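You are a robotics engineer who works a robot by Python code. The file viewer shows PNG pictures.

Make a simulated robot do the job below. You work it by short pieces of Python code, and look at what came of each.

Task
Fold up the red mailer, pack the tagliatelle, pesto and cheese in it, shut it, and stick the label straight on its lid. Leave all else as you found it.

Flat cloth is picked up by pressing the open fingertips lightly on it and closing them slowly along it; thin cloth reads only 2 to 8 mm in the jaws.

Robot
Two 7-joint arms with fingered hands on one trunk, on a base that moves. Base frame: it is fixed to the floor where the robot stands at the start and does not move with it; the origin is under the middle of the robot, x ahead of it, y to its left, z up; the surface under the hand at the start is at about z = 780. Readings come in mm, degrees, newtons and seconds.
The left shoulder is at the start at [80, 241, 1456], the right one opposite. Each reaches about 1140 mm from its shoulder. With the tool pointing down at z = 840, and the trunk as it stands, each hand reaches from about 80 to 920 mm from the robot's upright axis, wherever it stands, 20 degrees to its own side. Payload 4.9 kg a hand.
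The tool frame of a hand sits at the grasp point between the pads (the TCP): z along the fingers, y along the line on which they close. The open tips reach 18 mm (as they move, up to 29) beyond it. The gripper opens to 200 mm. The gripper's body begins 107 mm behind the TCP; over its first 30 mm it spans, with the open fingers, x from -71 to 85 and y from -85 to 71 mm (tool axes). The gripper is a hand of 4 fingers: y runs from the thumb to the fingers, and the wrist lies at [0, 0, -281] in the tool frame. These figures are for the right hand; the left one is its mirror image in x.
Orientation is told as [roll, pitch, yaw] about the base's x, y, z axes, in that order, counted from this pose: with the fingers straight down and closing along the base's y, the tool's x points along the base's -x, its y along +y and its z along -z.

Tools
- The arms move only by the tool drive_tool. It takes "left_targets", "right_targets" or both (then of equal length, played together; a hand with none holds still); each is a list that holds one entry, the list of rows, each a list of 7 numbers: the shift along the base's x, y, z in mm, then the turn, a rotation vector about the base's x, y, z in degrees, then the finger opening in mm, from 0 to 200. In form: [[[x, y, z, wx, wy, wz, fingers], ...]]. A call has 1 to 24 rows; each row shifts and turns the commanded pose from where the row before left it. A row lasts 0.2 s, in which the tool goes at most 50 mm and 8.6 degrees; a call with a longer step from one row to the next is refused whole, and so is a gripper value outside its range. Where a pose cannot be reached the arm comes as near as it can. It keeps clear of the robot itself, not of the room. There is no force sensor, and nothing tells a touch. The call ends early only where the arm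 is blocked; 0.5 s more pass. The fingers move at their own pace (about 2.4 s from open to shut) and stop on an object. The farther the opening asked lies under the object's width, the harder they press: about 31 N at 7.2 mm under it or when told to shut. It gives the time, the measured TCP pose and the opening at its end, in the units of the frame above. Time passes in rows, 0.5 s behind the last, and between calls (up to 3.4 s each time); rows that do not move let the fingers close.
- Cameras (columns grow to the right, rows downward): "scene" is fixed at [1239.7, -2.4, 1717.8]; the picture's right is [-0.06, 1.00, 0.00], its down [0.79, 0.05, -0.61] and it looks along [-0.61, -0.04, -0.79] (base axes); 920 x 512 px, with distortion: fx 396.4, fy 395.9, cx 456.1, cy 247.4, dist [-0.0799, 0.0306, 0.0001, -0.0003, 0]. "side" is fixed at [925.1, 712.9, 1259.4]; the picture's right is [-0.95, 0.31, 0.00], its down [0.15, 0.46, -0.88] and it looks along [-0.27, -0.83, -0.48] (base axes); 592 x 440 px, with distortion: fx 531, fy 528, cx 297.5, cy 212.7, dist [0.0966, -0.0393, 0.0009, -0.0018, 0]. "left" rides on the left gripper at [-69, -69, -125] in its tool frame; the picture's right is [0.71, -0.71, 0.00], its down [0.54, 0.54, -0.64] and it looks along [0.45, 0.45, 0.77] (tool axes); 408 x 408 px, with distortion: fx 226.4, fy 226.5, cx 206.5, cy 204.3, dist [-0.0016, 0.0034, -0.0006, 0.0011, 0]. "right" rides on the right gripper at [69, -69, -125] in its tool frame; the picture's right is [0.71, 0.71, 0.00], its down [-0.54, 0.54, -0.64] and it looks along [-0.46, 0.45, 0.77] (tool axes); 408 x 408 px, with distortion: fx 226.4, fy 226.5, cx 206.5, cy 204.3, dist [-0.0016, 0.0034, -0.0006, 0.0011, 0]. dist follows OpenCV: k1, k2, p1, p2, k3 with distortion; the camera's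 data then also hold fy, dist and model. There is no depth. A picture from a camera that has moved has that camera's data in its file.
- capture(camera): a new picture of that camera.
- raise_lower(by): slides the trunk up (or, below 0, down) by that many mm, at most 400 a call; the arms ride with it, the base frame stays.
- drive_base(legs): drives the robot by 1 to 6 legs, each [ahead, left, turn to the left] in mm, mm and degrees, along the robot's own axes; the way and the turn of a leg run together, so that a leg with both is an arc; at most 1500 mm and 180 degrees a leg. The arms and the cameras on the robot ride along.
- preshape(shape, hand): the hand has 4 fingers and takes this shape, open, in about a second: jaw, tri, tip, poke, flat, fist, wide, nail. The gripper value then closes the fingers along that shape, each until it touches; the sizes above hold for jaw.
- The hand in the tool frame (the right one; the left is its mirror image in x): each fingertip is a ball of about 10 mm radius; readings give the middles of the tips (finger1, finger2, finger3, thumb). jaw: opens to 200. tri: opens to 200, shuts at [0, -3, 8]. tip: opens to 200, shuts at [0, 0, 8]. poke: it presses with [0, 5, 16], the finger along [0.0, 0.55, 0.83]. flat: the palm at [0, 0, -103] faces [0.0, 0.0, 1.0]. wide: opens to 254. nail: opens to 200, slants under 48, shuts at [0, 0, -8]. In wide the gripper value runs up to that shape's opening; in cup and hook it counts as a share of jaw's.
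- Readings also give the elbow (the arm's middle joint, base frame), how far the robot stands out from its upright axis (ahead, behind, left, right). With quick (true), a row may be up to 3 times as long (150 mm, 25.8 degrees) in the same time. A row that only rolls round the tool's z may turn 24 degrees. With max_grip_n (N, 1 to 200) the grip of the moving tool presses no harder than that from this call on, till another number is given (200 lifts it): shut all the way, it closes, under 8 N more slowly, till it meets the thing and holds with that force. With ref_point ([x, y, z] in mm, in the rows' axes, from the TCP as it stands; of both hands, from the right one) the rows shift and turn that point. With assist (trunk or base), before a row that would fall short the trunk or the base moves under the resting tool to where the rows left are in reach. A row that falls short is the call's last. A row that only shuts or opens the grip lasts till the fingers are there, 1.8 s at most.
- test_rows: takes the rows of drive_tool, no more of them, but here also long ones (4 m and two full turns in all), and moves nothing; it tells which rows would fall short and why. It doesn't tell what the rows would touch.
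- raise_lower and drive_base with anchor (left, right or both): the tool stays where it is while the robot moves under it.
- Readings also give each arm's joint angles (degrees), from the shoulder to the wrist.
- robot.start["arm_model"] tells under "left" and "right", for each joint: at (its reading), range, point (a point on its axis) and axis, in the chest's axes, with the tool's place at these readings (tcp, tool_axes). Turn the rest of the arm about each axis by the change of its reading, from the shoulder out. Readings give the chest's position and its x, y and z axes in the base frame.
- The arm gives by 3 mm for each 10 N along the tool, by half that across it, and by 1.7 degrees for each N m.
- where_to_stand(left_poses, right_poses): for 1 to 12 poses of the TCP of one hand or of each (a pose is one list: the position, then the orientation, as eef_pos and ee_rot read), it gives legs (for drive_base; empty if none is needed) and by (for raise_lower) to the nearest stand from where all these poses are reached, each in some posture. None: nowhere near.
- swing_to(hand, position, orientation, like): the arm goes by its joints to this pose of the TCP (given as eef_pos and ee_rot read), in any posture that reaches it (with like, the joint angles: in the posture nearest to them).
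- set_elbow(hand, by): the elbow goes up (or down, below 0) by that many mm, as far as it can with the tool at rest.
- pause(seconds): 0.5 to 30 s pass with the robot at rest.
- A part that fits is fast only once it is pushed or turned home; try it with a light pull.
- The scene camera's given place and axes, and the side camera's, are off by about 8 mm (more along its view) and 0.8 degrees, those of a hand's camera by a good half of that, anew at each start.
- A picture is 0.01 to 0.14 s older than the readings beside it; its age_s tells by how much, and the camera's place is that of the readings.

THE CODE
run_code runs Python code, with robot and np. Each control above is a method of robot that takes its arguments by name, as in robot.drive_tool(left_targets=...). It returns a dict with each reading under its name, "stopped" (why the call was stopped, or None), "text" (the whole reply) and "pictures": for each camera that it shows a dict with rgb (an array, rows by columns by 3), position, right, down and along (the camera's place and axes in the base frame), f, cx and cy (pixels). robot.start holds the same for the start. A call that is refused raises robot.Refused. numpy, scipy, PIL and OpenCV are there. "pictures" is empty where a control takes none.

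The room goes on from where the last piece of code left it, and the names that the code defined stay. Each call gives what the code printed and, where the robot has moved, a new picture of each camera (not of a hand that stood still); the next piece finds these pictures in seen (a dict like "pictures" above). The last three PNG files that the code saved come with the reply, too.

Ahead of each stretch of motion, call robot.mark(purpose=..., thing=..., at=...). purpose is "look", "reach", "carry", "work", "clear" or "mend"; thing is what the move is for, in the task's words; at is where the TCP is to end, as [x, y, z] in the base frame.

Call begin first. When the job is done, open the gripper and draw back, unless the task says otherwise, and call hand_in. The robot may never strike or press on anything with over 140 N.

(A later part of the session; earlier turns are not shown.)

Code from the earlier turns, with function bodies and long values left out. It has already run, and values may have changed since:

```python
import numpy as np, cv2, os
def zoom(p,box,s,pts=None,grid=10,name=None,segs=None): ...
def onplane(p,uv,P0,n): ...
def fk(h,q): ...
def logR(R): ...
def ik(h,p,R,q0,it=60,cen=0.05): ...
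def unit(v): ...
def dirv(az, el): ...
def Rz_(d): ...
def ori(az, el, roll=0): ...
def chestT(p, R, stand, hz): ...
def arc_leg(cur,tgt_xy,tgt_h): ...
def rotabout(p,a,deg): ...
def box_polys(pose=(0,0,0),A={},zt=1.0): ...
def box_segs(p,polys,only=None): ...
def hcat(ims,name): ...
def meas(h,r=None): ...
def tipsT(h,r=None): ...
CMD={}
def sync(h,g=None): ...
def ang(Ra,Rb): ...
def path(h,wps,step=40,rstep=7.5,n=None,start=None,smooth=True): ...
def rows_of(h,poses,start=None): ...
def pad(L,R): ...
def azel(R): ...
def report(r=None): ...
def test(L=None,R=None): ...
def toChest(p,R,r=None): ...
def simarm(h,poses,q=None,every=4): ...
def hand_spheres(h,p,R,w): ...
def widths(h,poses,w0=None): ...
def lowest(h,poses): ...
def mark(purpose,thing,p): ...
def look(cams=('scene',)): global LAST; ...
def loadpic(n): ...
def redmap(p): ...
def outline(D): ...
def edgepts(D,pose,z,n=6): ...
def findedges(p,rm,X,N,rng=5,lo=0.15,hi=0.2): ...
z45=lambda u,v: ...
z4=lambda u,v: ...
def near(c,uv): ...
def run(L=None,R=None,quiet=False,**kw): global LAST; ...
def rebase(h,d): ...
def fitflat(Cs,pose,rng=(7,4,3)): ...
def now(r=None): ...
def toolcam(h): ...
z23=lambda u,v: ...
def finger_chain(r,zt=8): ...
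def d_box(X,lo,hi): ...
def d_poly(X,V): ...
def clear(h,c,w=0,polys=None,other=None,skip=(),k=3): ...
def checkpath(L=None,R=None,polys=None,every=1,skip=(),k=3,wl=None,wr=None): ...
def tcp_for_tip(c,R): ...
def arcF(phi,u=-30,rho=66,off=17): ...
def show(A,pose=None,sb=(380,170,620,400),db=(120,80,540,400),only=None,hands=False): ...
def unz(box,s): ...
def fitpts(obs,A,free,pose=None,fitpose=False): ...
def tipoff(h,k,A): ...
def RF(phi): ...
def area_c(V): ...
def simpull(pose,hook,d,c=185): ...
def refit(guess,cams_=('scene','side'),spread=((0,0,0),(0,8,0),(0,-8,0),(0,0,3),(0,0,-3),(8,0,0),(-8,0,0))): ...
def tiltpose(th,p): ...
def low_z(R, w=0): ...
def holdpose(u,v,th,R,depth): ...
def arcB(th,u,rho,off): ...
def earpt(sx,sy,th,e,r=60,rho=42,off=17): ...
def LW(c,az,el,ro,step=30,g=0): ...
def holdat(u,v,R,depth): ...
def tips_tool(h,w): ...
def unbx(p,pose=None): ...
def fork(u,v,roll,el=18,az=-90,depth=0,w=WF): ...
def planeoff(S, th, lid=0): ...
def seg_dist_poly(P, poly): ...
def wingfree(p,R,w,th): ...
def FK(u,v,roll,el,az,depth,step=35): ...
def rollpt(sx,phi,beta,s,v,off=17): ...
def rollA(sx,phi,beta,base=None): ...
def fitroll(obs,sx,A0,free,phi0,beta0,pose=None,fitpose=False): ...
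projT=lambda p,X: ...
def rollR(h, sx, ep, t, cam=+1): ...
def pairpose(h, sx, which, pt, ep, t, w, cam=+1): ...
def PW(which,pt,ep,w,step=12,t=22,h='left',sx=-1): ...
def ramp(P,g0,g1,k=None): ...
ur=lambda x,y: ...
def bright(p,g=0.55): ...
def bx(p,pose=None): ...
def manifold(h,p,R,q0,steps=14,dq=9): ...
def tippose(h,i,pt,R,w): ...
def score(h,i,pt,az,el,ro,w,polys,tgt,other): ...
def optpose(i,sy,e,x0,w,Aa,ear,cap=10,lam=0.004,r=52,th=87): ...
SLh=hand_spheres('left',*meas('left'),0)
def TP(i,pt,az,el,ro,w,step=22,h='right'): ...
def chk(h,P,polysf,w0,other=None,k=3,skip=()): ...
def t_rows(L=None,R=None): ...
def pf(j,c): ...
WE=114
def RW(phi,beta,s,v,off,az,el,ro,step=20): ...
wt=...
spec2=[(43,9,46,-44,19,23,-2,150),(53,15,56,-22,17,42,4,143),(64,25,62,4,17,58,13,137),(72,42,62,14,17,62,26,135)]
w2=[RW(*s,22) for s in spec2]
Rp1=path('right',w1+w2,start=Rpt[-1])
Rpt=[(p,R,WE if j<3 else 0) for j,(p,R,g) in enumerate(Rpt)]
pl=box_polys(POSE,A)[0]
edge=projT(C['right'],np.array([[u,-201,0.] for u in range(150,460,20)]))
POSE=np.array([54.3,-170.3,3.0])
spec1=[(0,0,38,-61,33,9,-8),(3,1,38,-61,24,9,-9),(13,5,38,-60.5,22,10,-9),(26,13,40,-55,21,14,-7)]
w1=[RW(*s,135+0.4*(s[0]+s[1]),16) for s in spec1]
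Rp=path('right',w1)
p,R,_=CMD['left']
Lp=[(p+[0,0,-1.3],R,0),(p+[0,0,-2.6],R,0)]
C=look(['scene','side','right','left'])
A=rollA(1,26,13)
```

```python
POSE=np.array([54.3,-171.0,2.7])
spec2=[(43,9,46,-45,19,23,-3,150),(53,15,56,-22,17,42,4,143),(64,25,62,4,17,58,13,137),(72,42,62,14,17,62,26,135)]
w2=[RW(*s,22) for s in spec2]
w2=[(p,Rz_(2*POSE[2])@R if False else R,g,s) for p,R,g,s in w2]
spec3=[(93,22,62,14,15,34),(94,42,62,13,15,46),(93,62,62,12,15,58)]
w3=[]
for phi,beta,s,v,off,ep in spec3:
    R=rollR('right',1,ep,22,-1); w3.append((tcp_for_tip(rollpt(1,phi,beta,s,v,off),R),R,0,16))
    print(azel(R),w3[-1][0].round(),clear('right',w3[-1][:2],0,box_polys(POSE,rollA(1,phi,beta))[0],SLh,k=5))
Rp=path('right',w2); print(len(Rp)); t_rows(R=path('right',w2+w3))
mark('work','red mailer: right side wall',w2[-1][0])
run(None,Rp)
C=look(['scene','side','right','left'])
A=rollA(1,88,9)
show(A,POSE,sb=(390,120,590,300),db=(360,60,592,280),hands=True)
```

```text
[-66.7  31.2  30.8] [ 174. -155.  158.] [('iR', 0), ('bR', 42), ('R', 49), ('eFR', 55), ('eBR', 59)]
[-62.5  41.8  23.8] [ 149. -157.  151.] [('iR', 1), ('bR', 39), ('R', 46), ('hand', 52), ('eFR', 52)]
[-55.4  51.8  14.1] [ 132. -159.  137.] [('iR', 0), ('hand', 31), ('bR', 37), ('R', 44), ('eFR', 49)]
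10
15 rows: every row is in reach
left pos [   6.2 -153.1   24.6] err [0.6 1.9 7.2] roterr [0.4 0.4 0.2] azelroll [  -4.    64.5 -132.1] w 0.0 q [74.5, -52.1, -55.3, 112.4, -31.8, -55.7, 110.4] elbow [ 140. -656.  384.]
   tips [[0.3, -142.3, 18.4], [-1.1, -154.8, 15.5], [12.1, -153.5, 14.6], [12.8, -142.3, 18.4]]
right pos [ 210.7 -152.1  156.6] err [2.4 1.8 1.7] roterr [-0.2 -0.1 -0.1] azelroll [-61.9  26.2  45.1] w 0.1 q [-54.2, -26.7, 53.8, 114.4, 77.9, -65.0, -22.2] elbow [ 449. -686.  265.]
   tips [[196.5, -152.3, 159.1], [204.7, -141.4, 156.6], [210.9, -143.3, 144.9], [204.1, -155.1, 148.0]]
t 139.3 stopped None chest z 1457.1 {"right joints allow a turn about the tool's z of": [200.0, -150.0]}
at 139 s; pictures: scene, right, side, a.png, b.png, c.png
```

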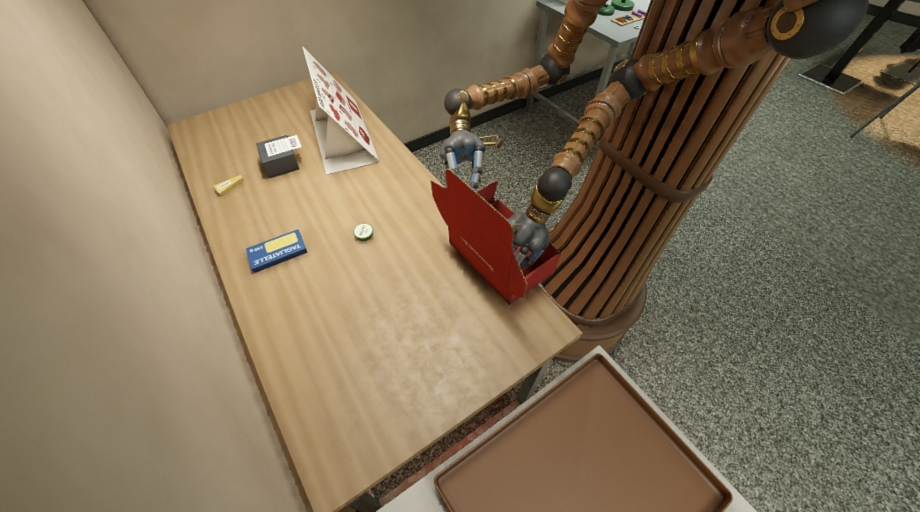

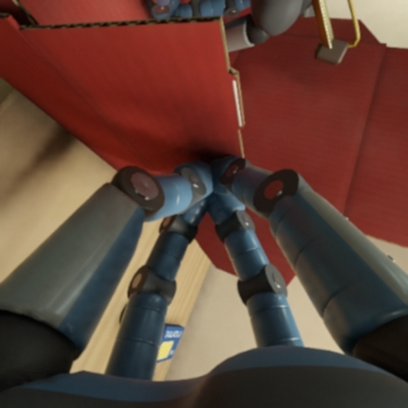

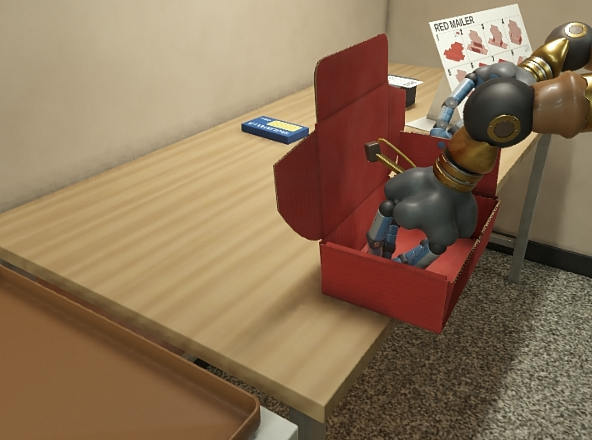

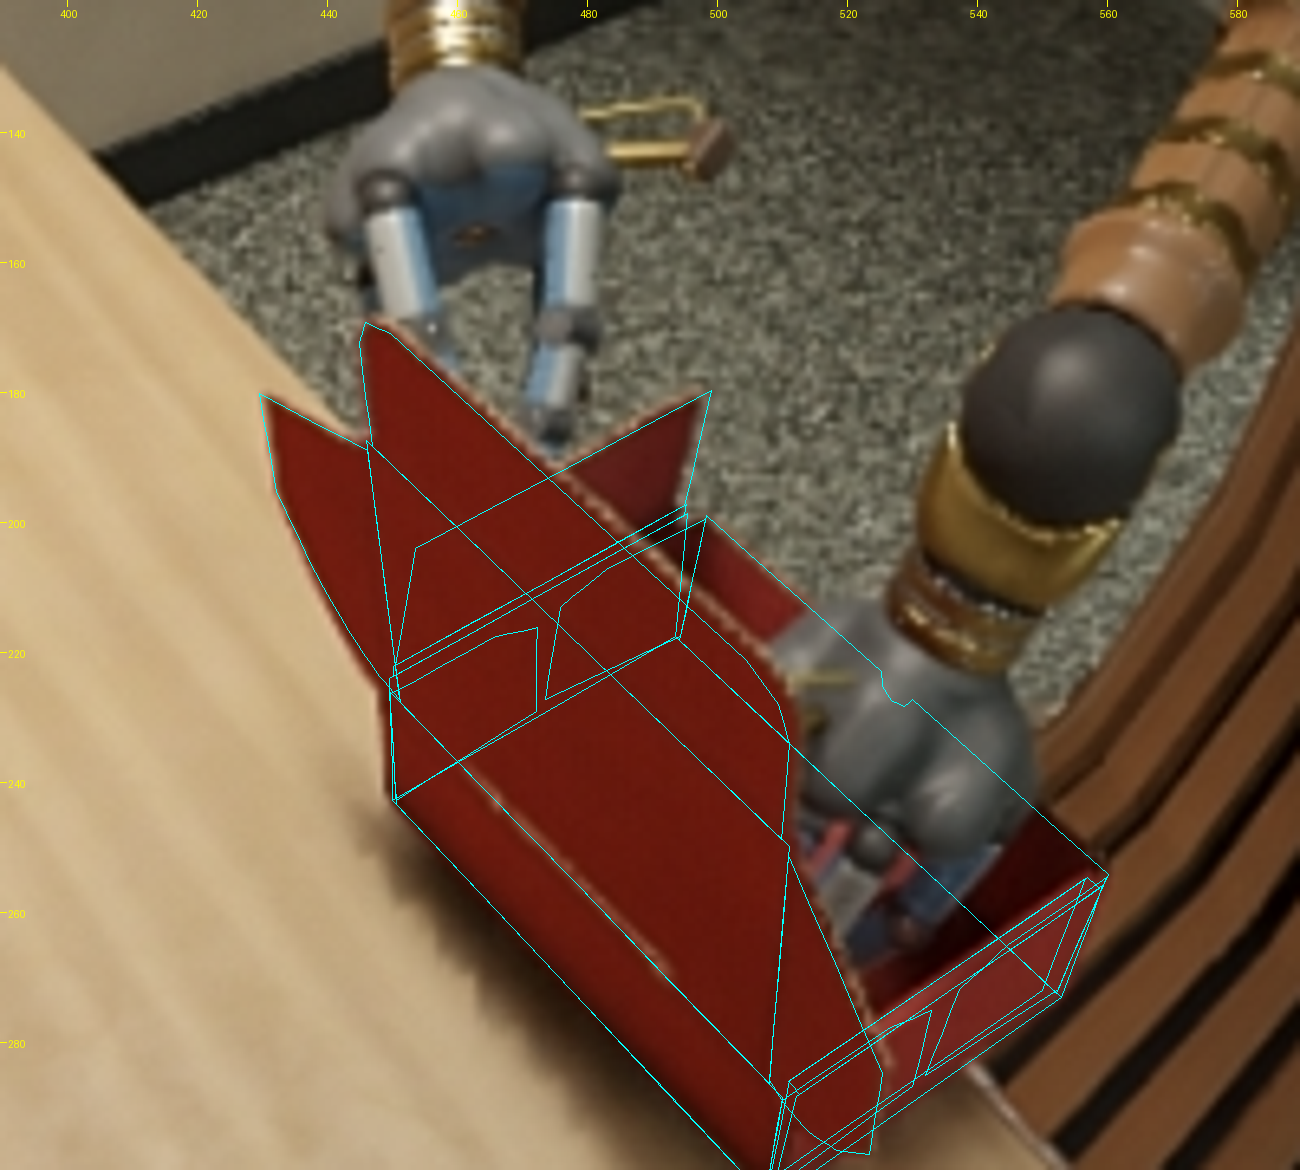

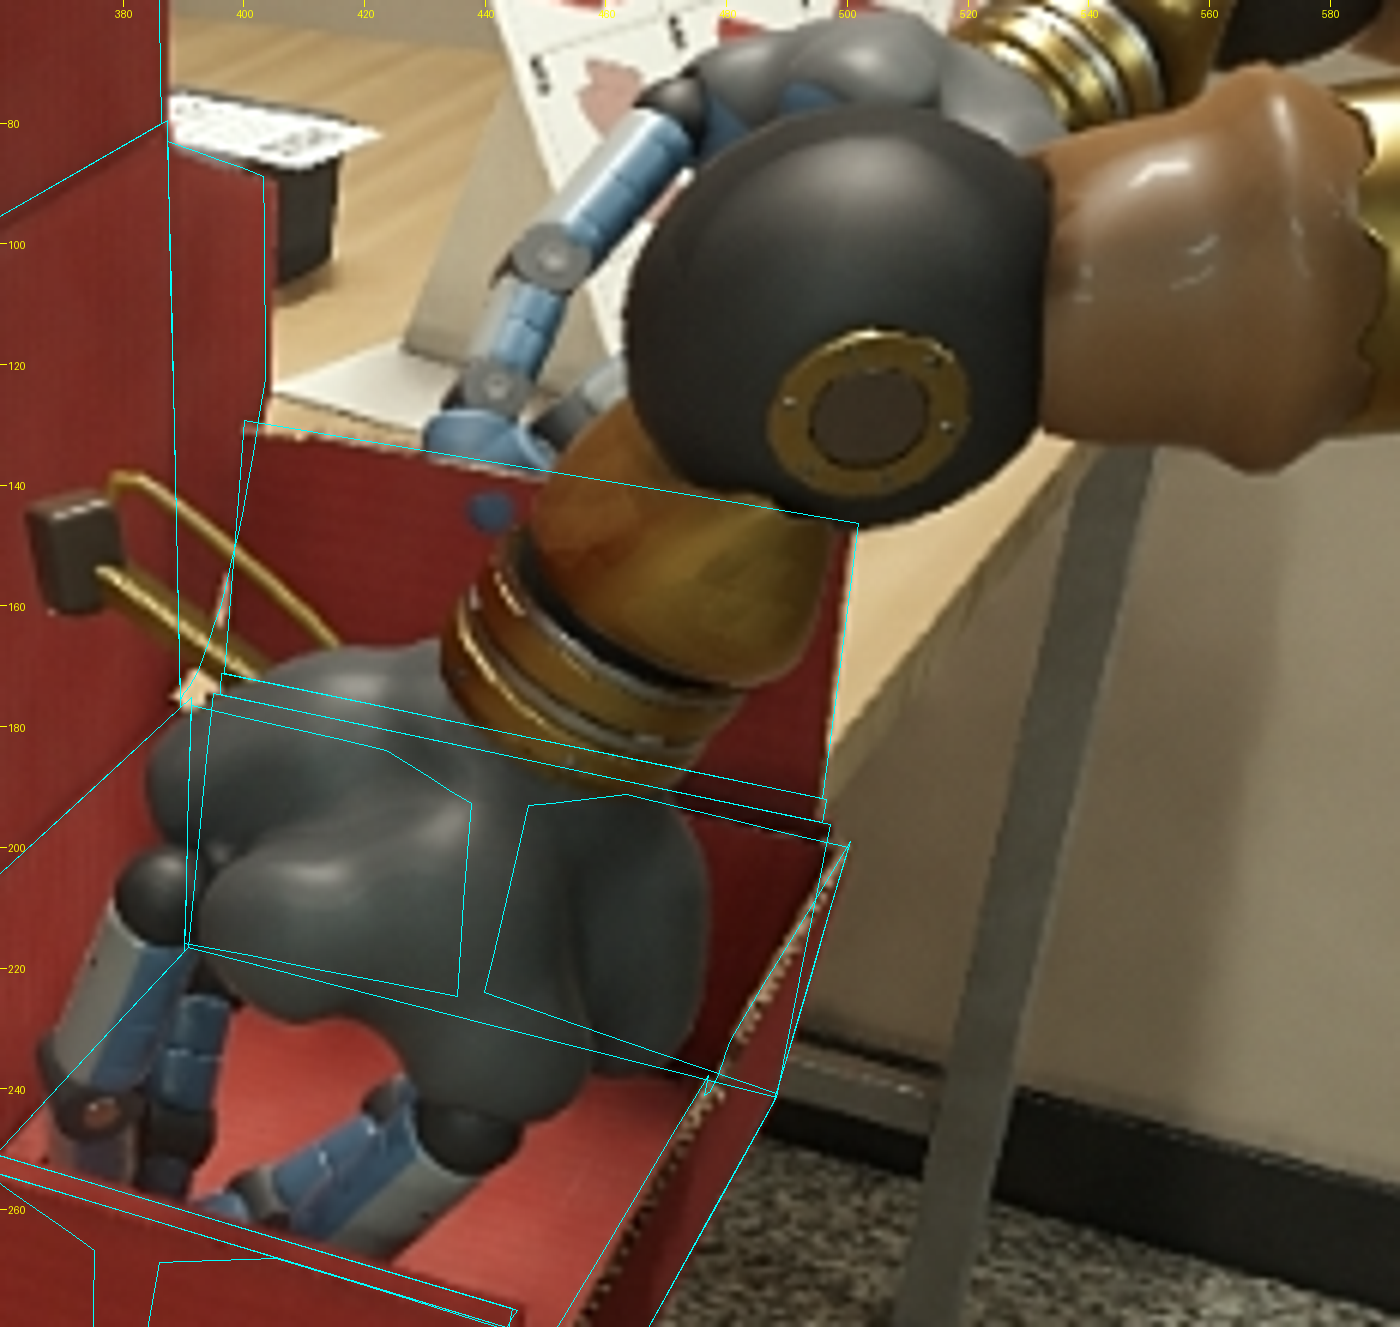

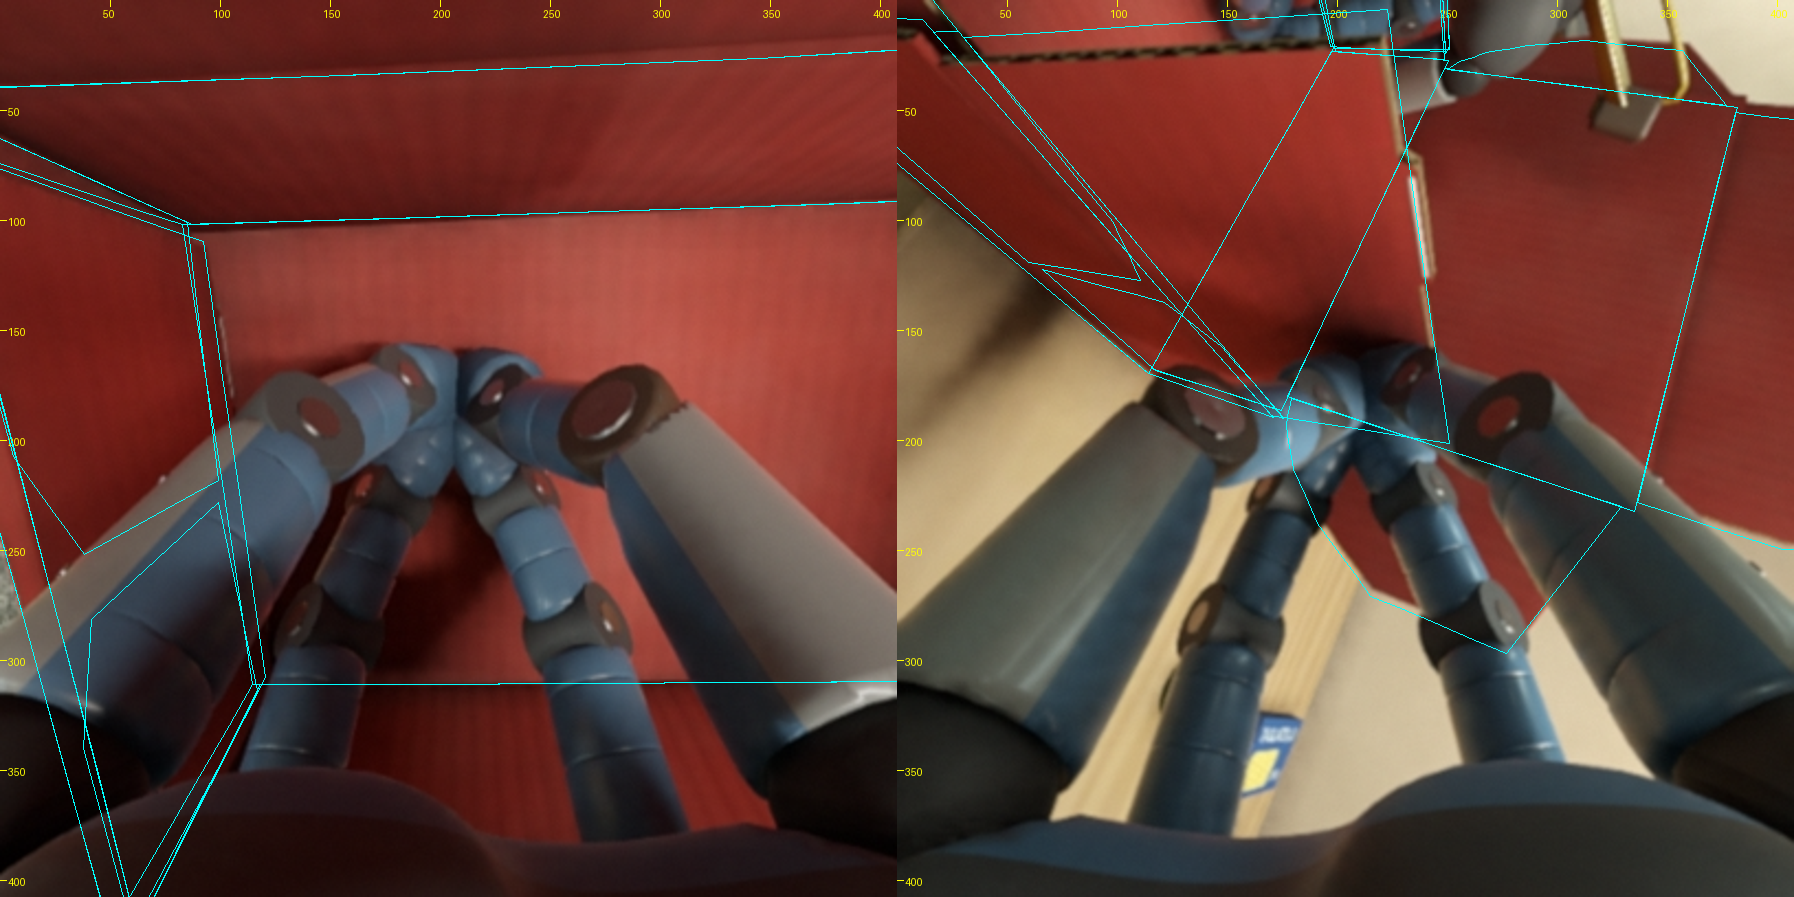

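```python
def PWR(which,pt,ep,w,step=12,t=22):
    p,R=pairpose('right',1,which,np.array(pt,float),ep,t,w,-1); return (p,R,w,step)
w4=[PWR(1,rollpt(1,92,68,58,-8,11.5),70,40),PWR(1,rollpt(1,92,72,51,-24,11.5),79,88)]
w5=[PWR(-1,bx([153,-25,84]),77,88),PWR(-1,bx([149,-25,66]),80,88),PWR(-1,bx([146.5,-25,54]),86,88)]
for c,(ph,be) in zip(w4+w5,[(92,68),(92,72),(90,95),(89,115),(89,130)]):
    print(unbx(c[0]).round(),unbx(c[0]+tips_tool('right',c[2])@c[1].T).round().tolist(),clear('right',c,c[2],box_polys(POSE,rollA(1,ph,be))[0],SLh,k=5))
t_rows(R=path('right',w3+w4+w5))
```

```text
[100.   9. 128.] [[74.0, -8.0, 121.0], [80.0, 31.0, 136.0], [120.0, 31.0, 121.0], [114.0, -8.0, 106.0]] [('iR', 0), ('bR', 8), ('R', 15), ('eFR', 21), ('eBR', 30)]
[121.   8. 129.] [[79.0, -24.0, 115.0], [84.0, 47.0, 143.0], [159.0, 47.0, 129.0], [154.0, -24.0, 101.0]] [('iR', 0), ('R', 18), ('bR', 18), ('eFR', 19), ('hand', 36)]
[121.   7. 114.] [[79.0, -25.0, 101.0], [85.0, 46.0, 129.0], [159.0, 46.0, 112.0], [153.0, -25.0, 84.0]] [('iR', 5), ('R', 9), ('bR', 10), ('eFR', 11), ('eBR', 30)]
[115.   7.  94.] [[74.0, -25.0, 79.0], [79.0, 46.0, 107.0], [154.0, 46.0, 94.0], [149.0, -25.0, 66.0]] [('iR', 2), ('R', 4), ('eFR', 6), ('bR', 11), ('eBR', 16)]
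[110.   7.  78.] [[70.0, -25.0, 59.0], [72.0, 46.0, 88.0], [148.0, 46.0, 83.0], [146.0, -25.0, 54.0]] [('R', 2), ('iR', 2), ('bR', 4), ('eFR', 4), ('eBR', 8)]
14 rows: every row is in reach
at 139 s; pictures: scene, side
```

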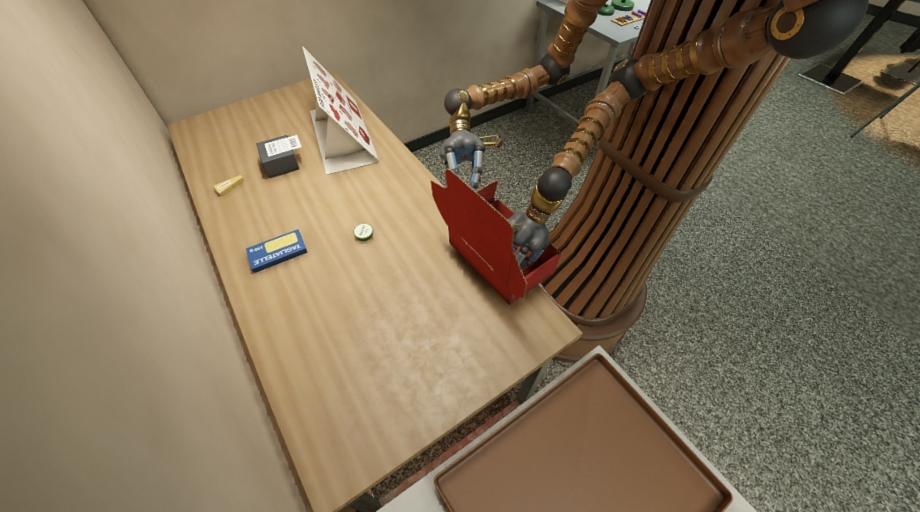

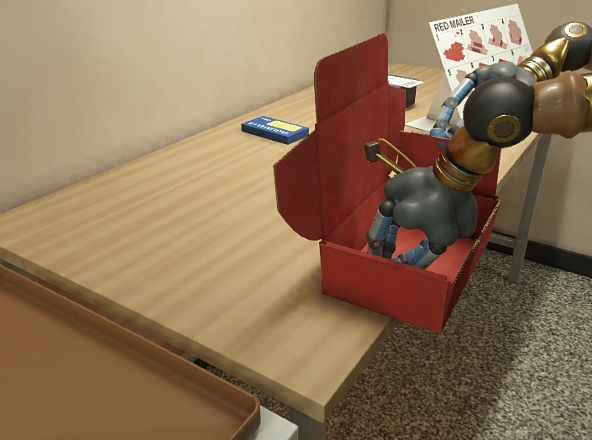

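```python
Ra=path('right',w3); Rb=ramp(path('right',w4,n=7,start=Ra[-1]),0,88,6); print(len(Ra),len(Rb))
mark('work','red mailer: right side wall',w4[-1][0])
run(None,Ra+Rb)
C=look(['scene','side','right','left'])
A=rollA(1,91,73)
show(A,POSE,sb=(410,140,570,290),db=(360,60,592,280),hands=True)
```

```text
6 7
left pos [   6.2 -153.    24.5] err [0.6 2.  7.1] roterr [0.4 0.4 0.2] azelroll [  -4.    64.5 -132.1] w 0.0 q [74.5, -52.1, -55.4, 112.4, -31.9, -55.7, 110.4] elbow [ 140. -656.  384.]
   tips [[0.3, -142.1, 18.3], [-1.1, -154.7, 15.4], [12.0, -153.3, 14.5], [12.8, -142.2, 18.3]]
right pos [ 174.7 -156.8  129.3] err [0.4 0.2 0.2] roterr [-0.2  0.3  0.2] azelroll [-29.1  65.6 -16.6] w 86.7 q [-78.4, -19.9, 54.8, 127.8, 16.9, -90.5, -14.7] elbow [ 420. -599.  248.]
   tips [[129.6, -200.3, 116.6], [138.9, -123.7, 142.1], [208.2, -119.3, 127.7], [207.0, -185.9, 101.6]]
t 142.4 stopped None chest z 1456.8 {"right joints allow a turn about the tool's z of": [200.0, -180.0]}
at 143 s; pictures: scene, right, side, a.png, b.png, c.png
```

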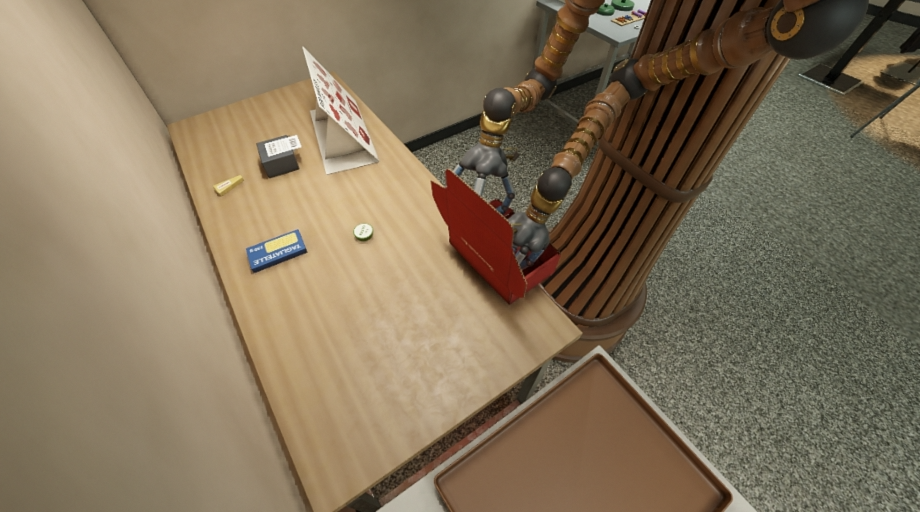

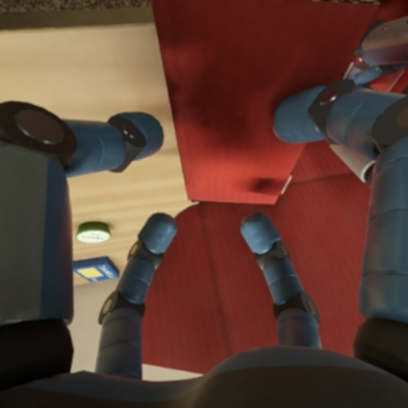

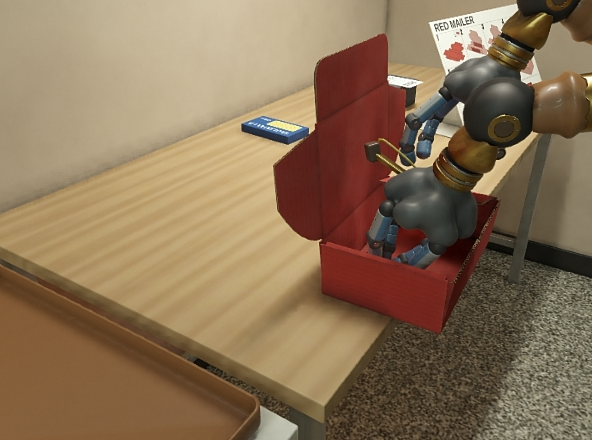

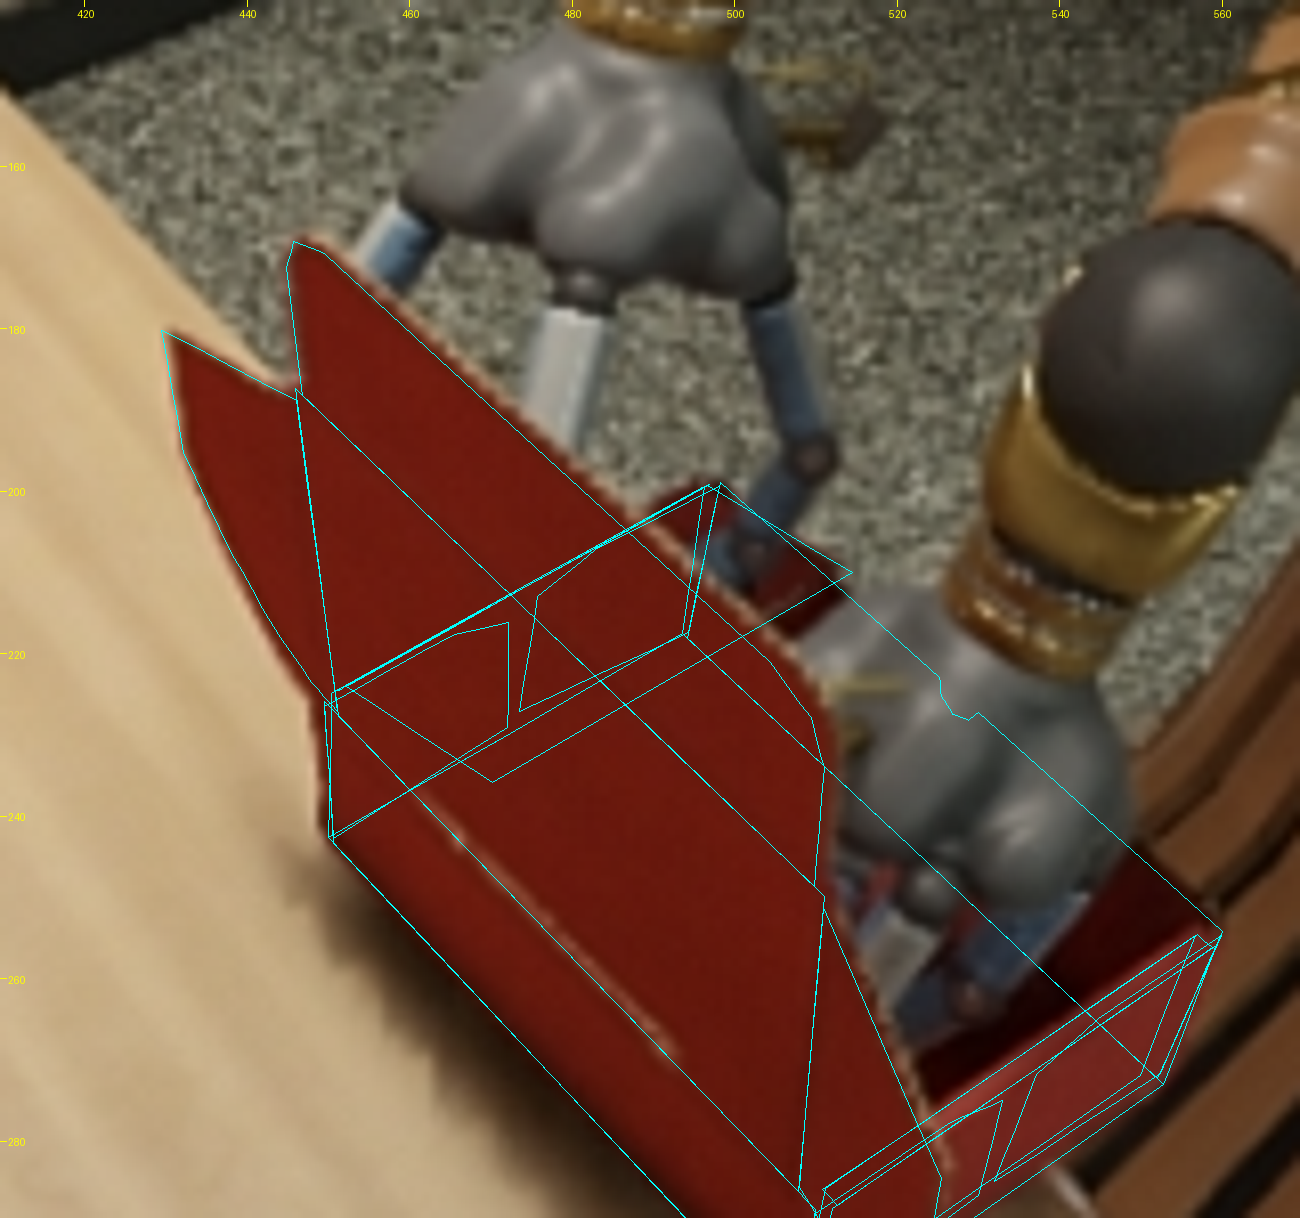

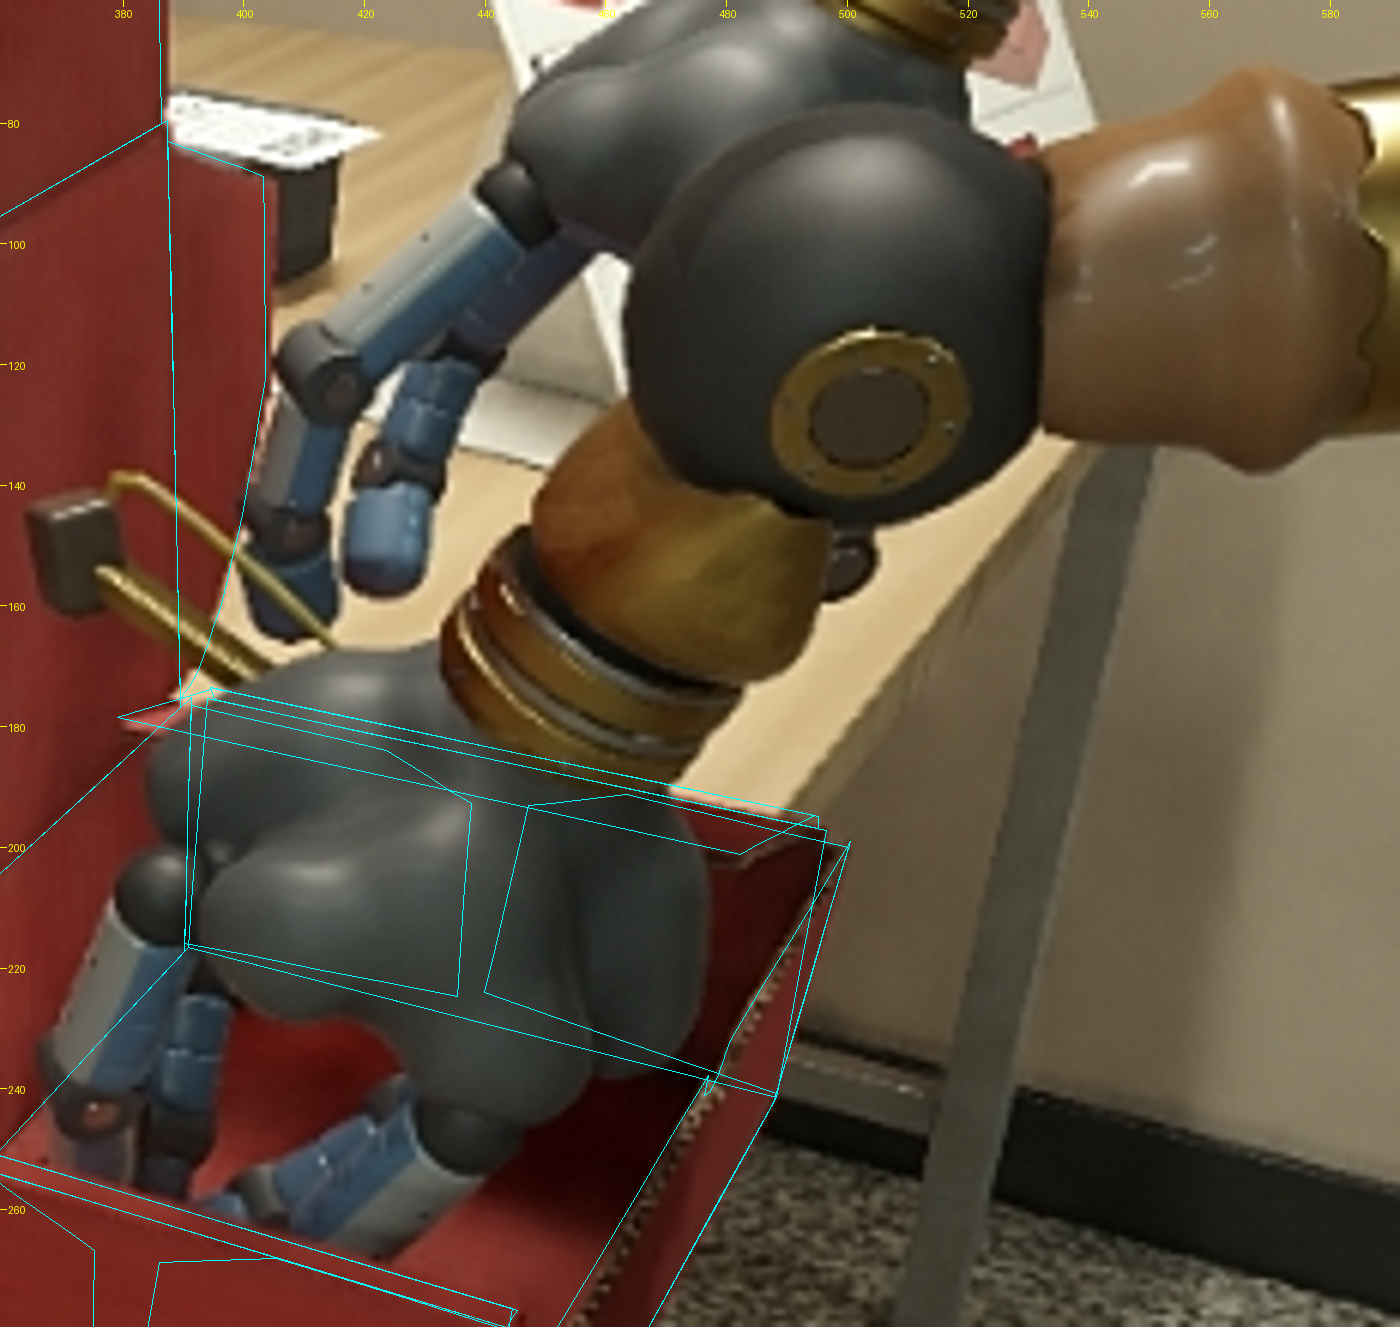

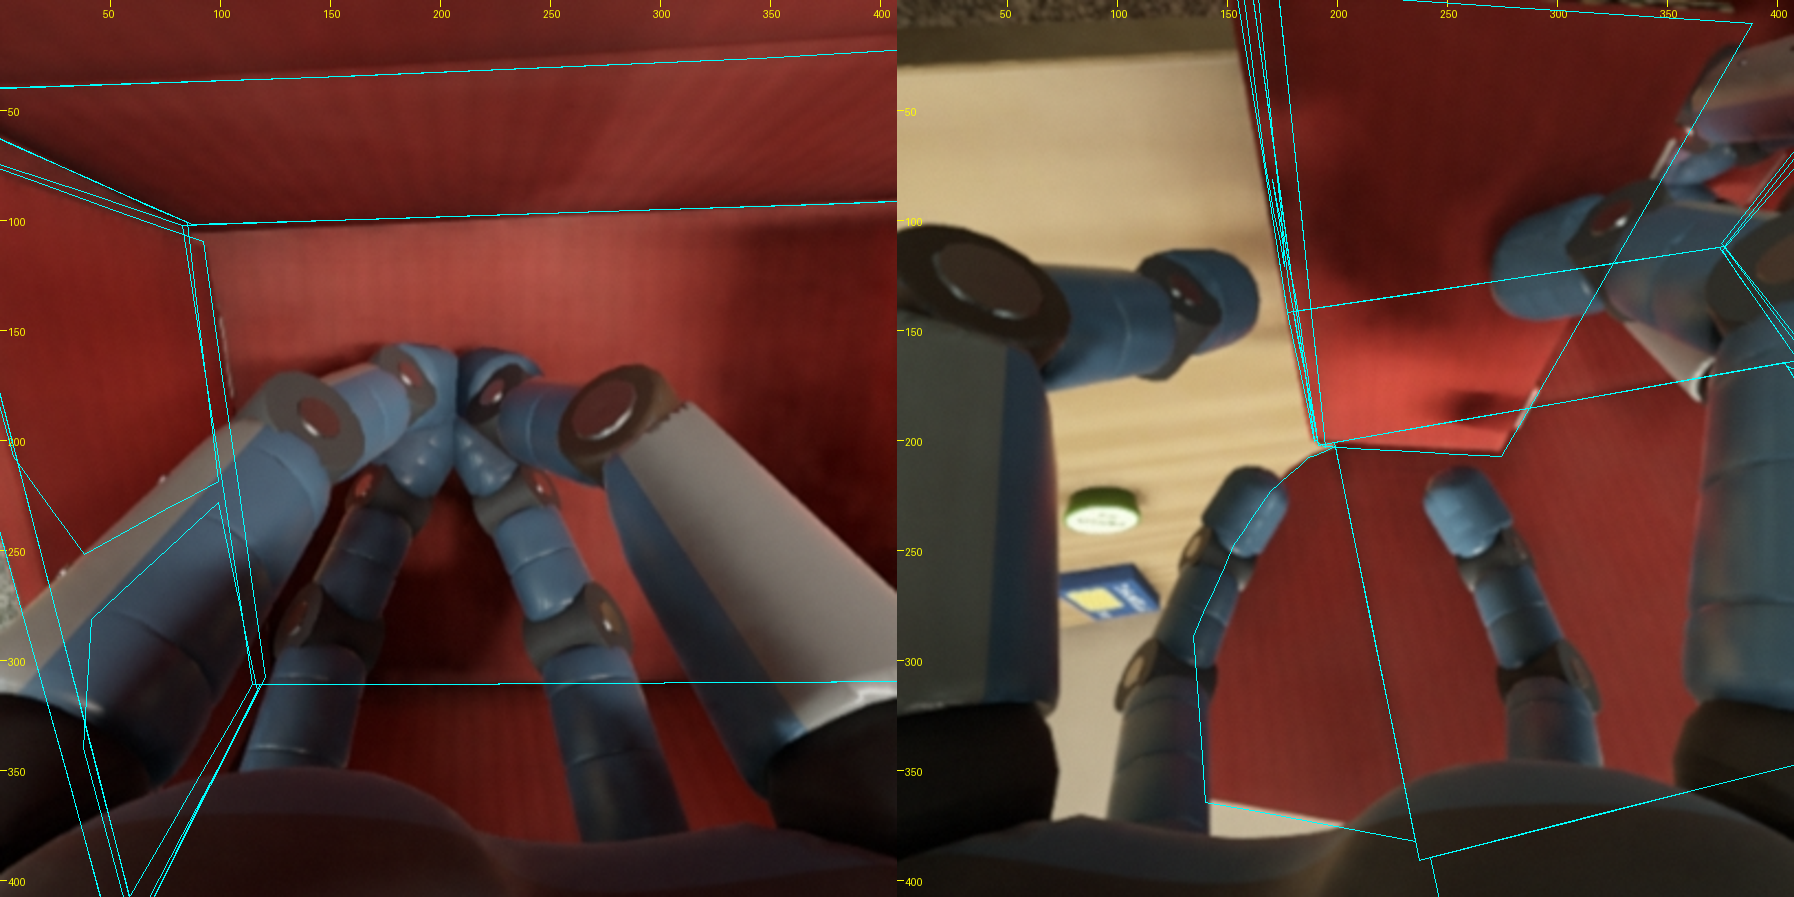

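```python
Rp=path('right',w5[:2],n=4)
run(None,Rp)
C=look(['scene','side','right','left'])
A=rollA(1,88,120)
show(A,POSE,sb=(440,150,570,260),db=(380,120,540,280),hands=True)
```

```text
left pos [   6.2 -153.    24.5] err [0.6 2.  7.1] roterr [0.4 0.4 0.2] azelroll [  -4.    64.5 -132.1] w 0.0 q [74.5, -52.1, -55.4, 112.4, -31.9, -55.6, 110.4] elbow [ 140. -656.  384.]
   tips [[0.3, -142.1, 18.3], [-1.1, -154.7, 15.4], [12.0, -153.3, 14.5], [12.8, -142.2, 18.3]]
right pos [ 169.4 -156.7   92.5] err [ 0.4  1.5 -1.5] roterr [0.1 0.3 0.1] azelroll [-26.5  65.7 -19.2] w 87.6 q [-77.6, -21.2, 50.7, 124.1, 14.6, -85.4, -13.2] elbow [ 427. -604.  248.]
   tips [[132.4, -188.2, 78.0], [131.7, -120.4, 105.9], [205.9, -116.6, 92.6], [204.6, -187.3, 63.5]]
t 144.2 stopped None chest z 1456.8 {"right joints allow a turn about the tool's z of": [200.0, -180.0]}
at 144 s; pictures: scene, right, side, a.png, b.png, c.png
```

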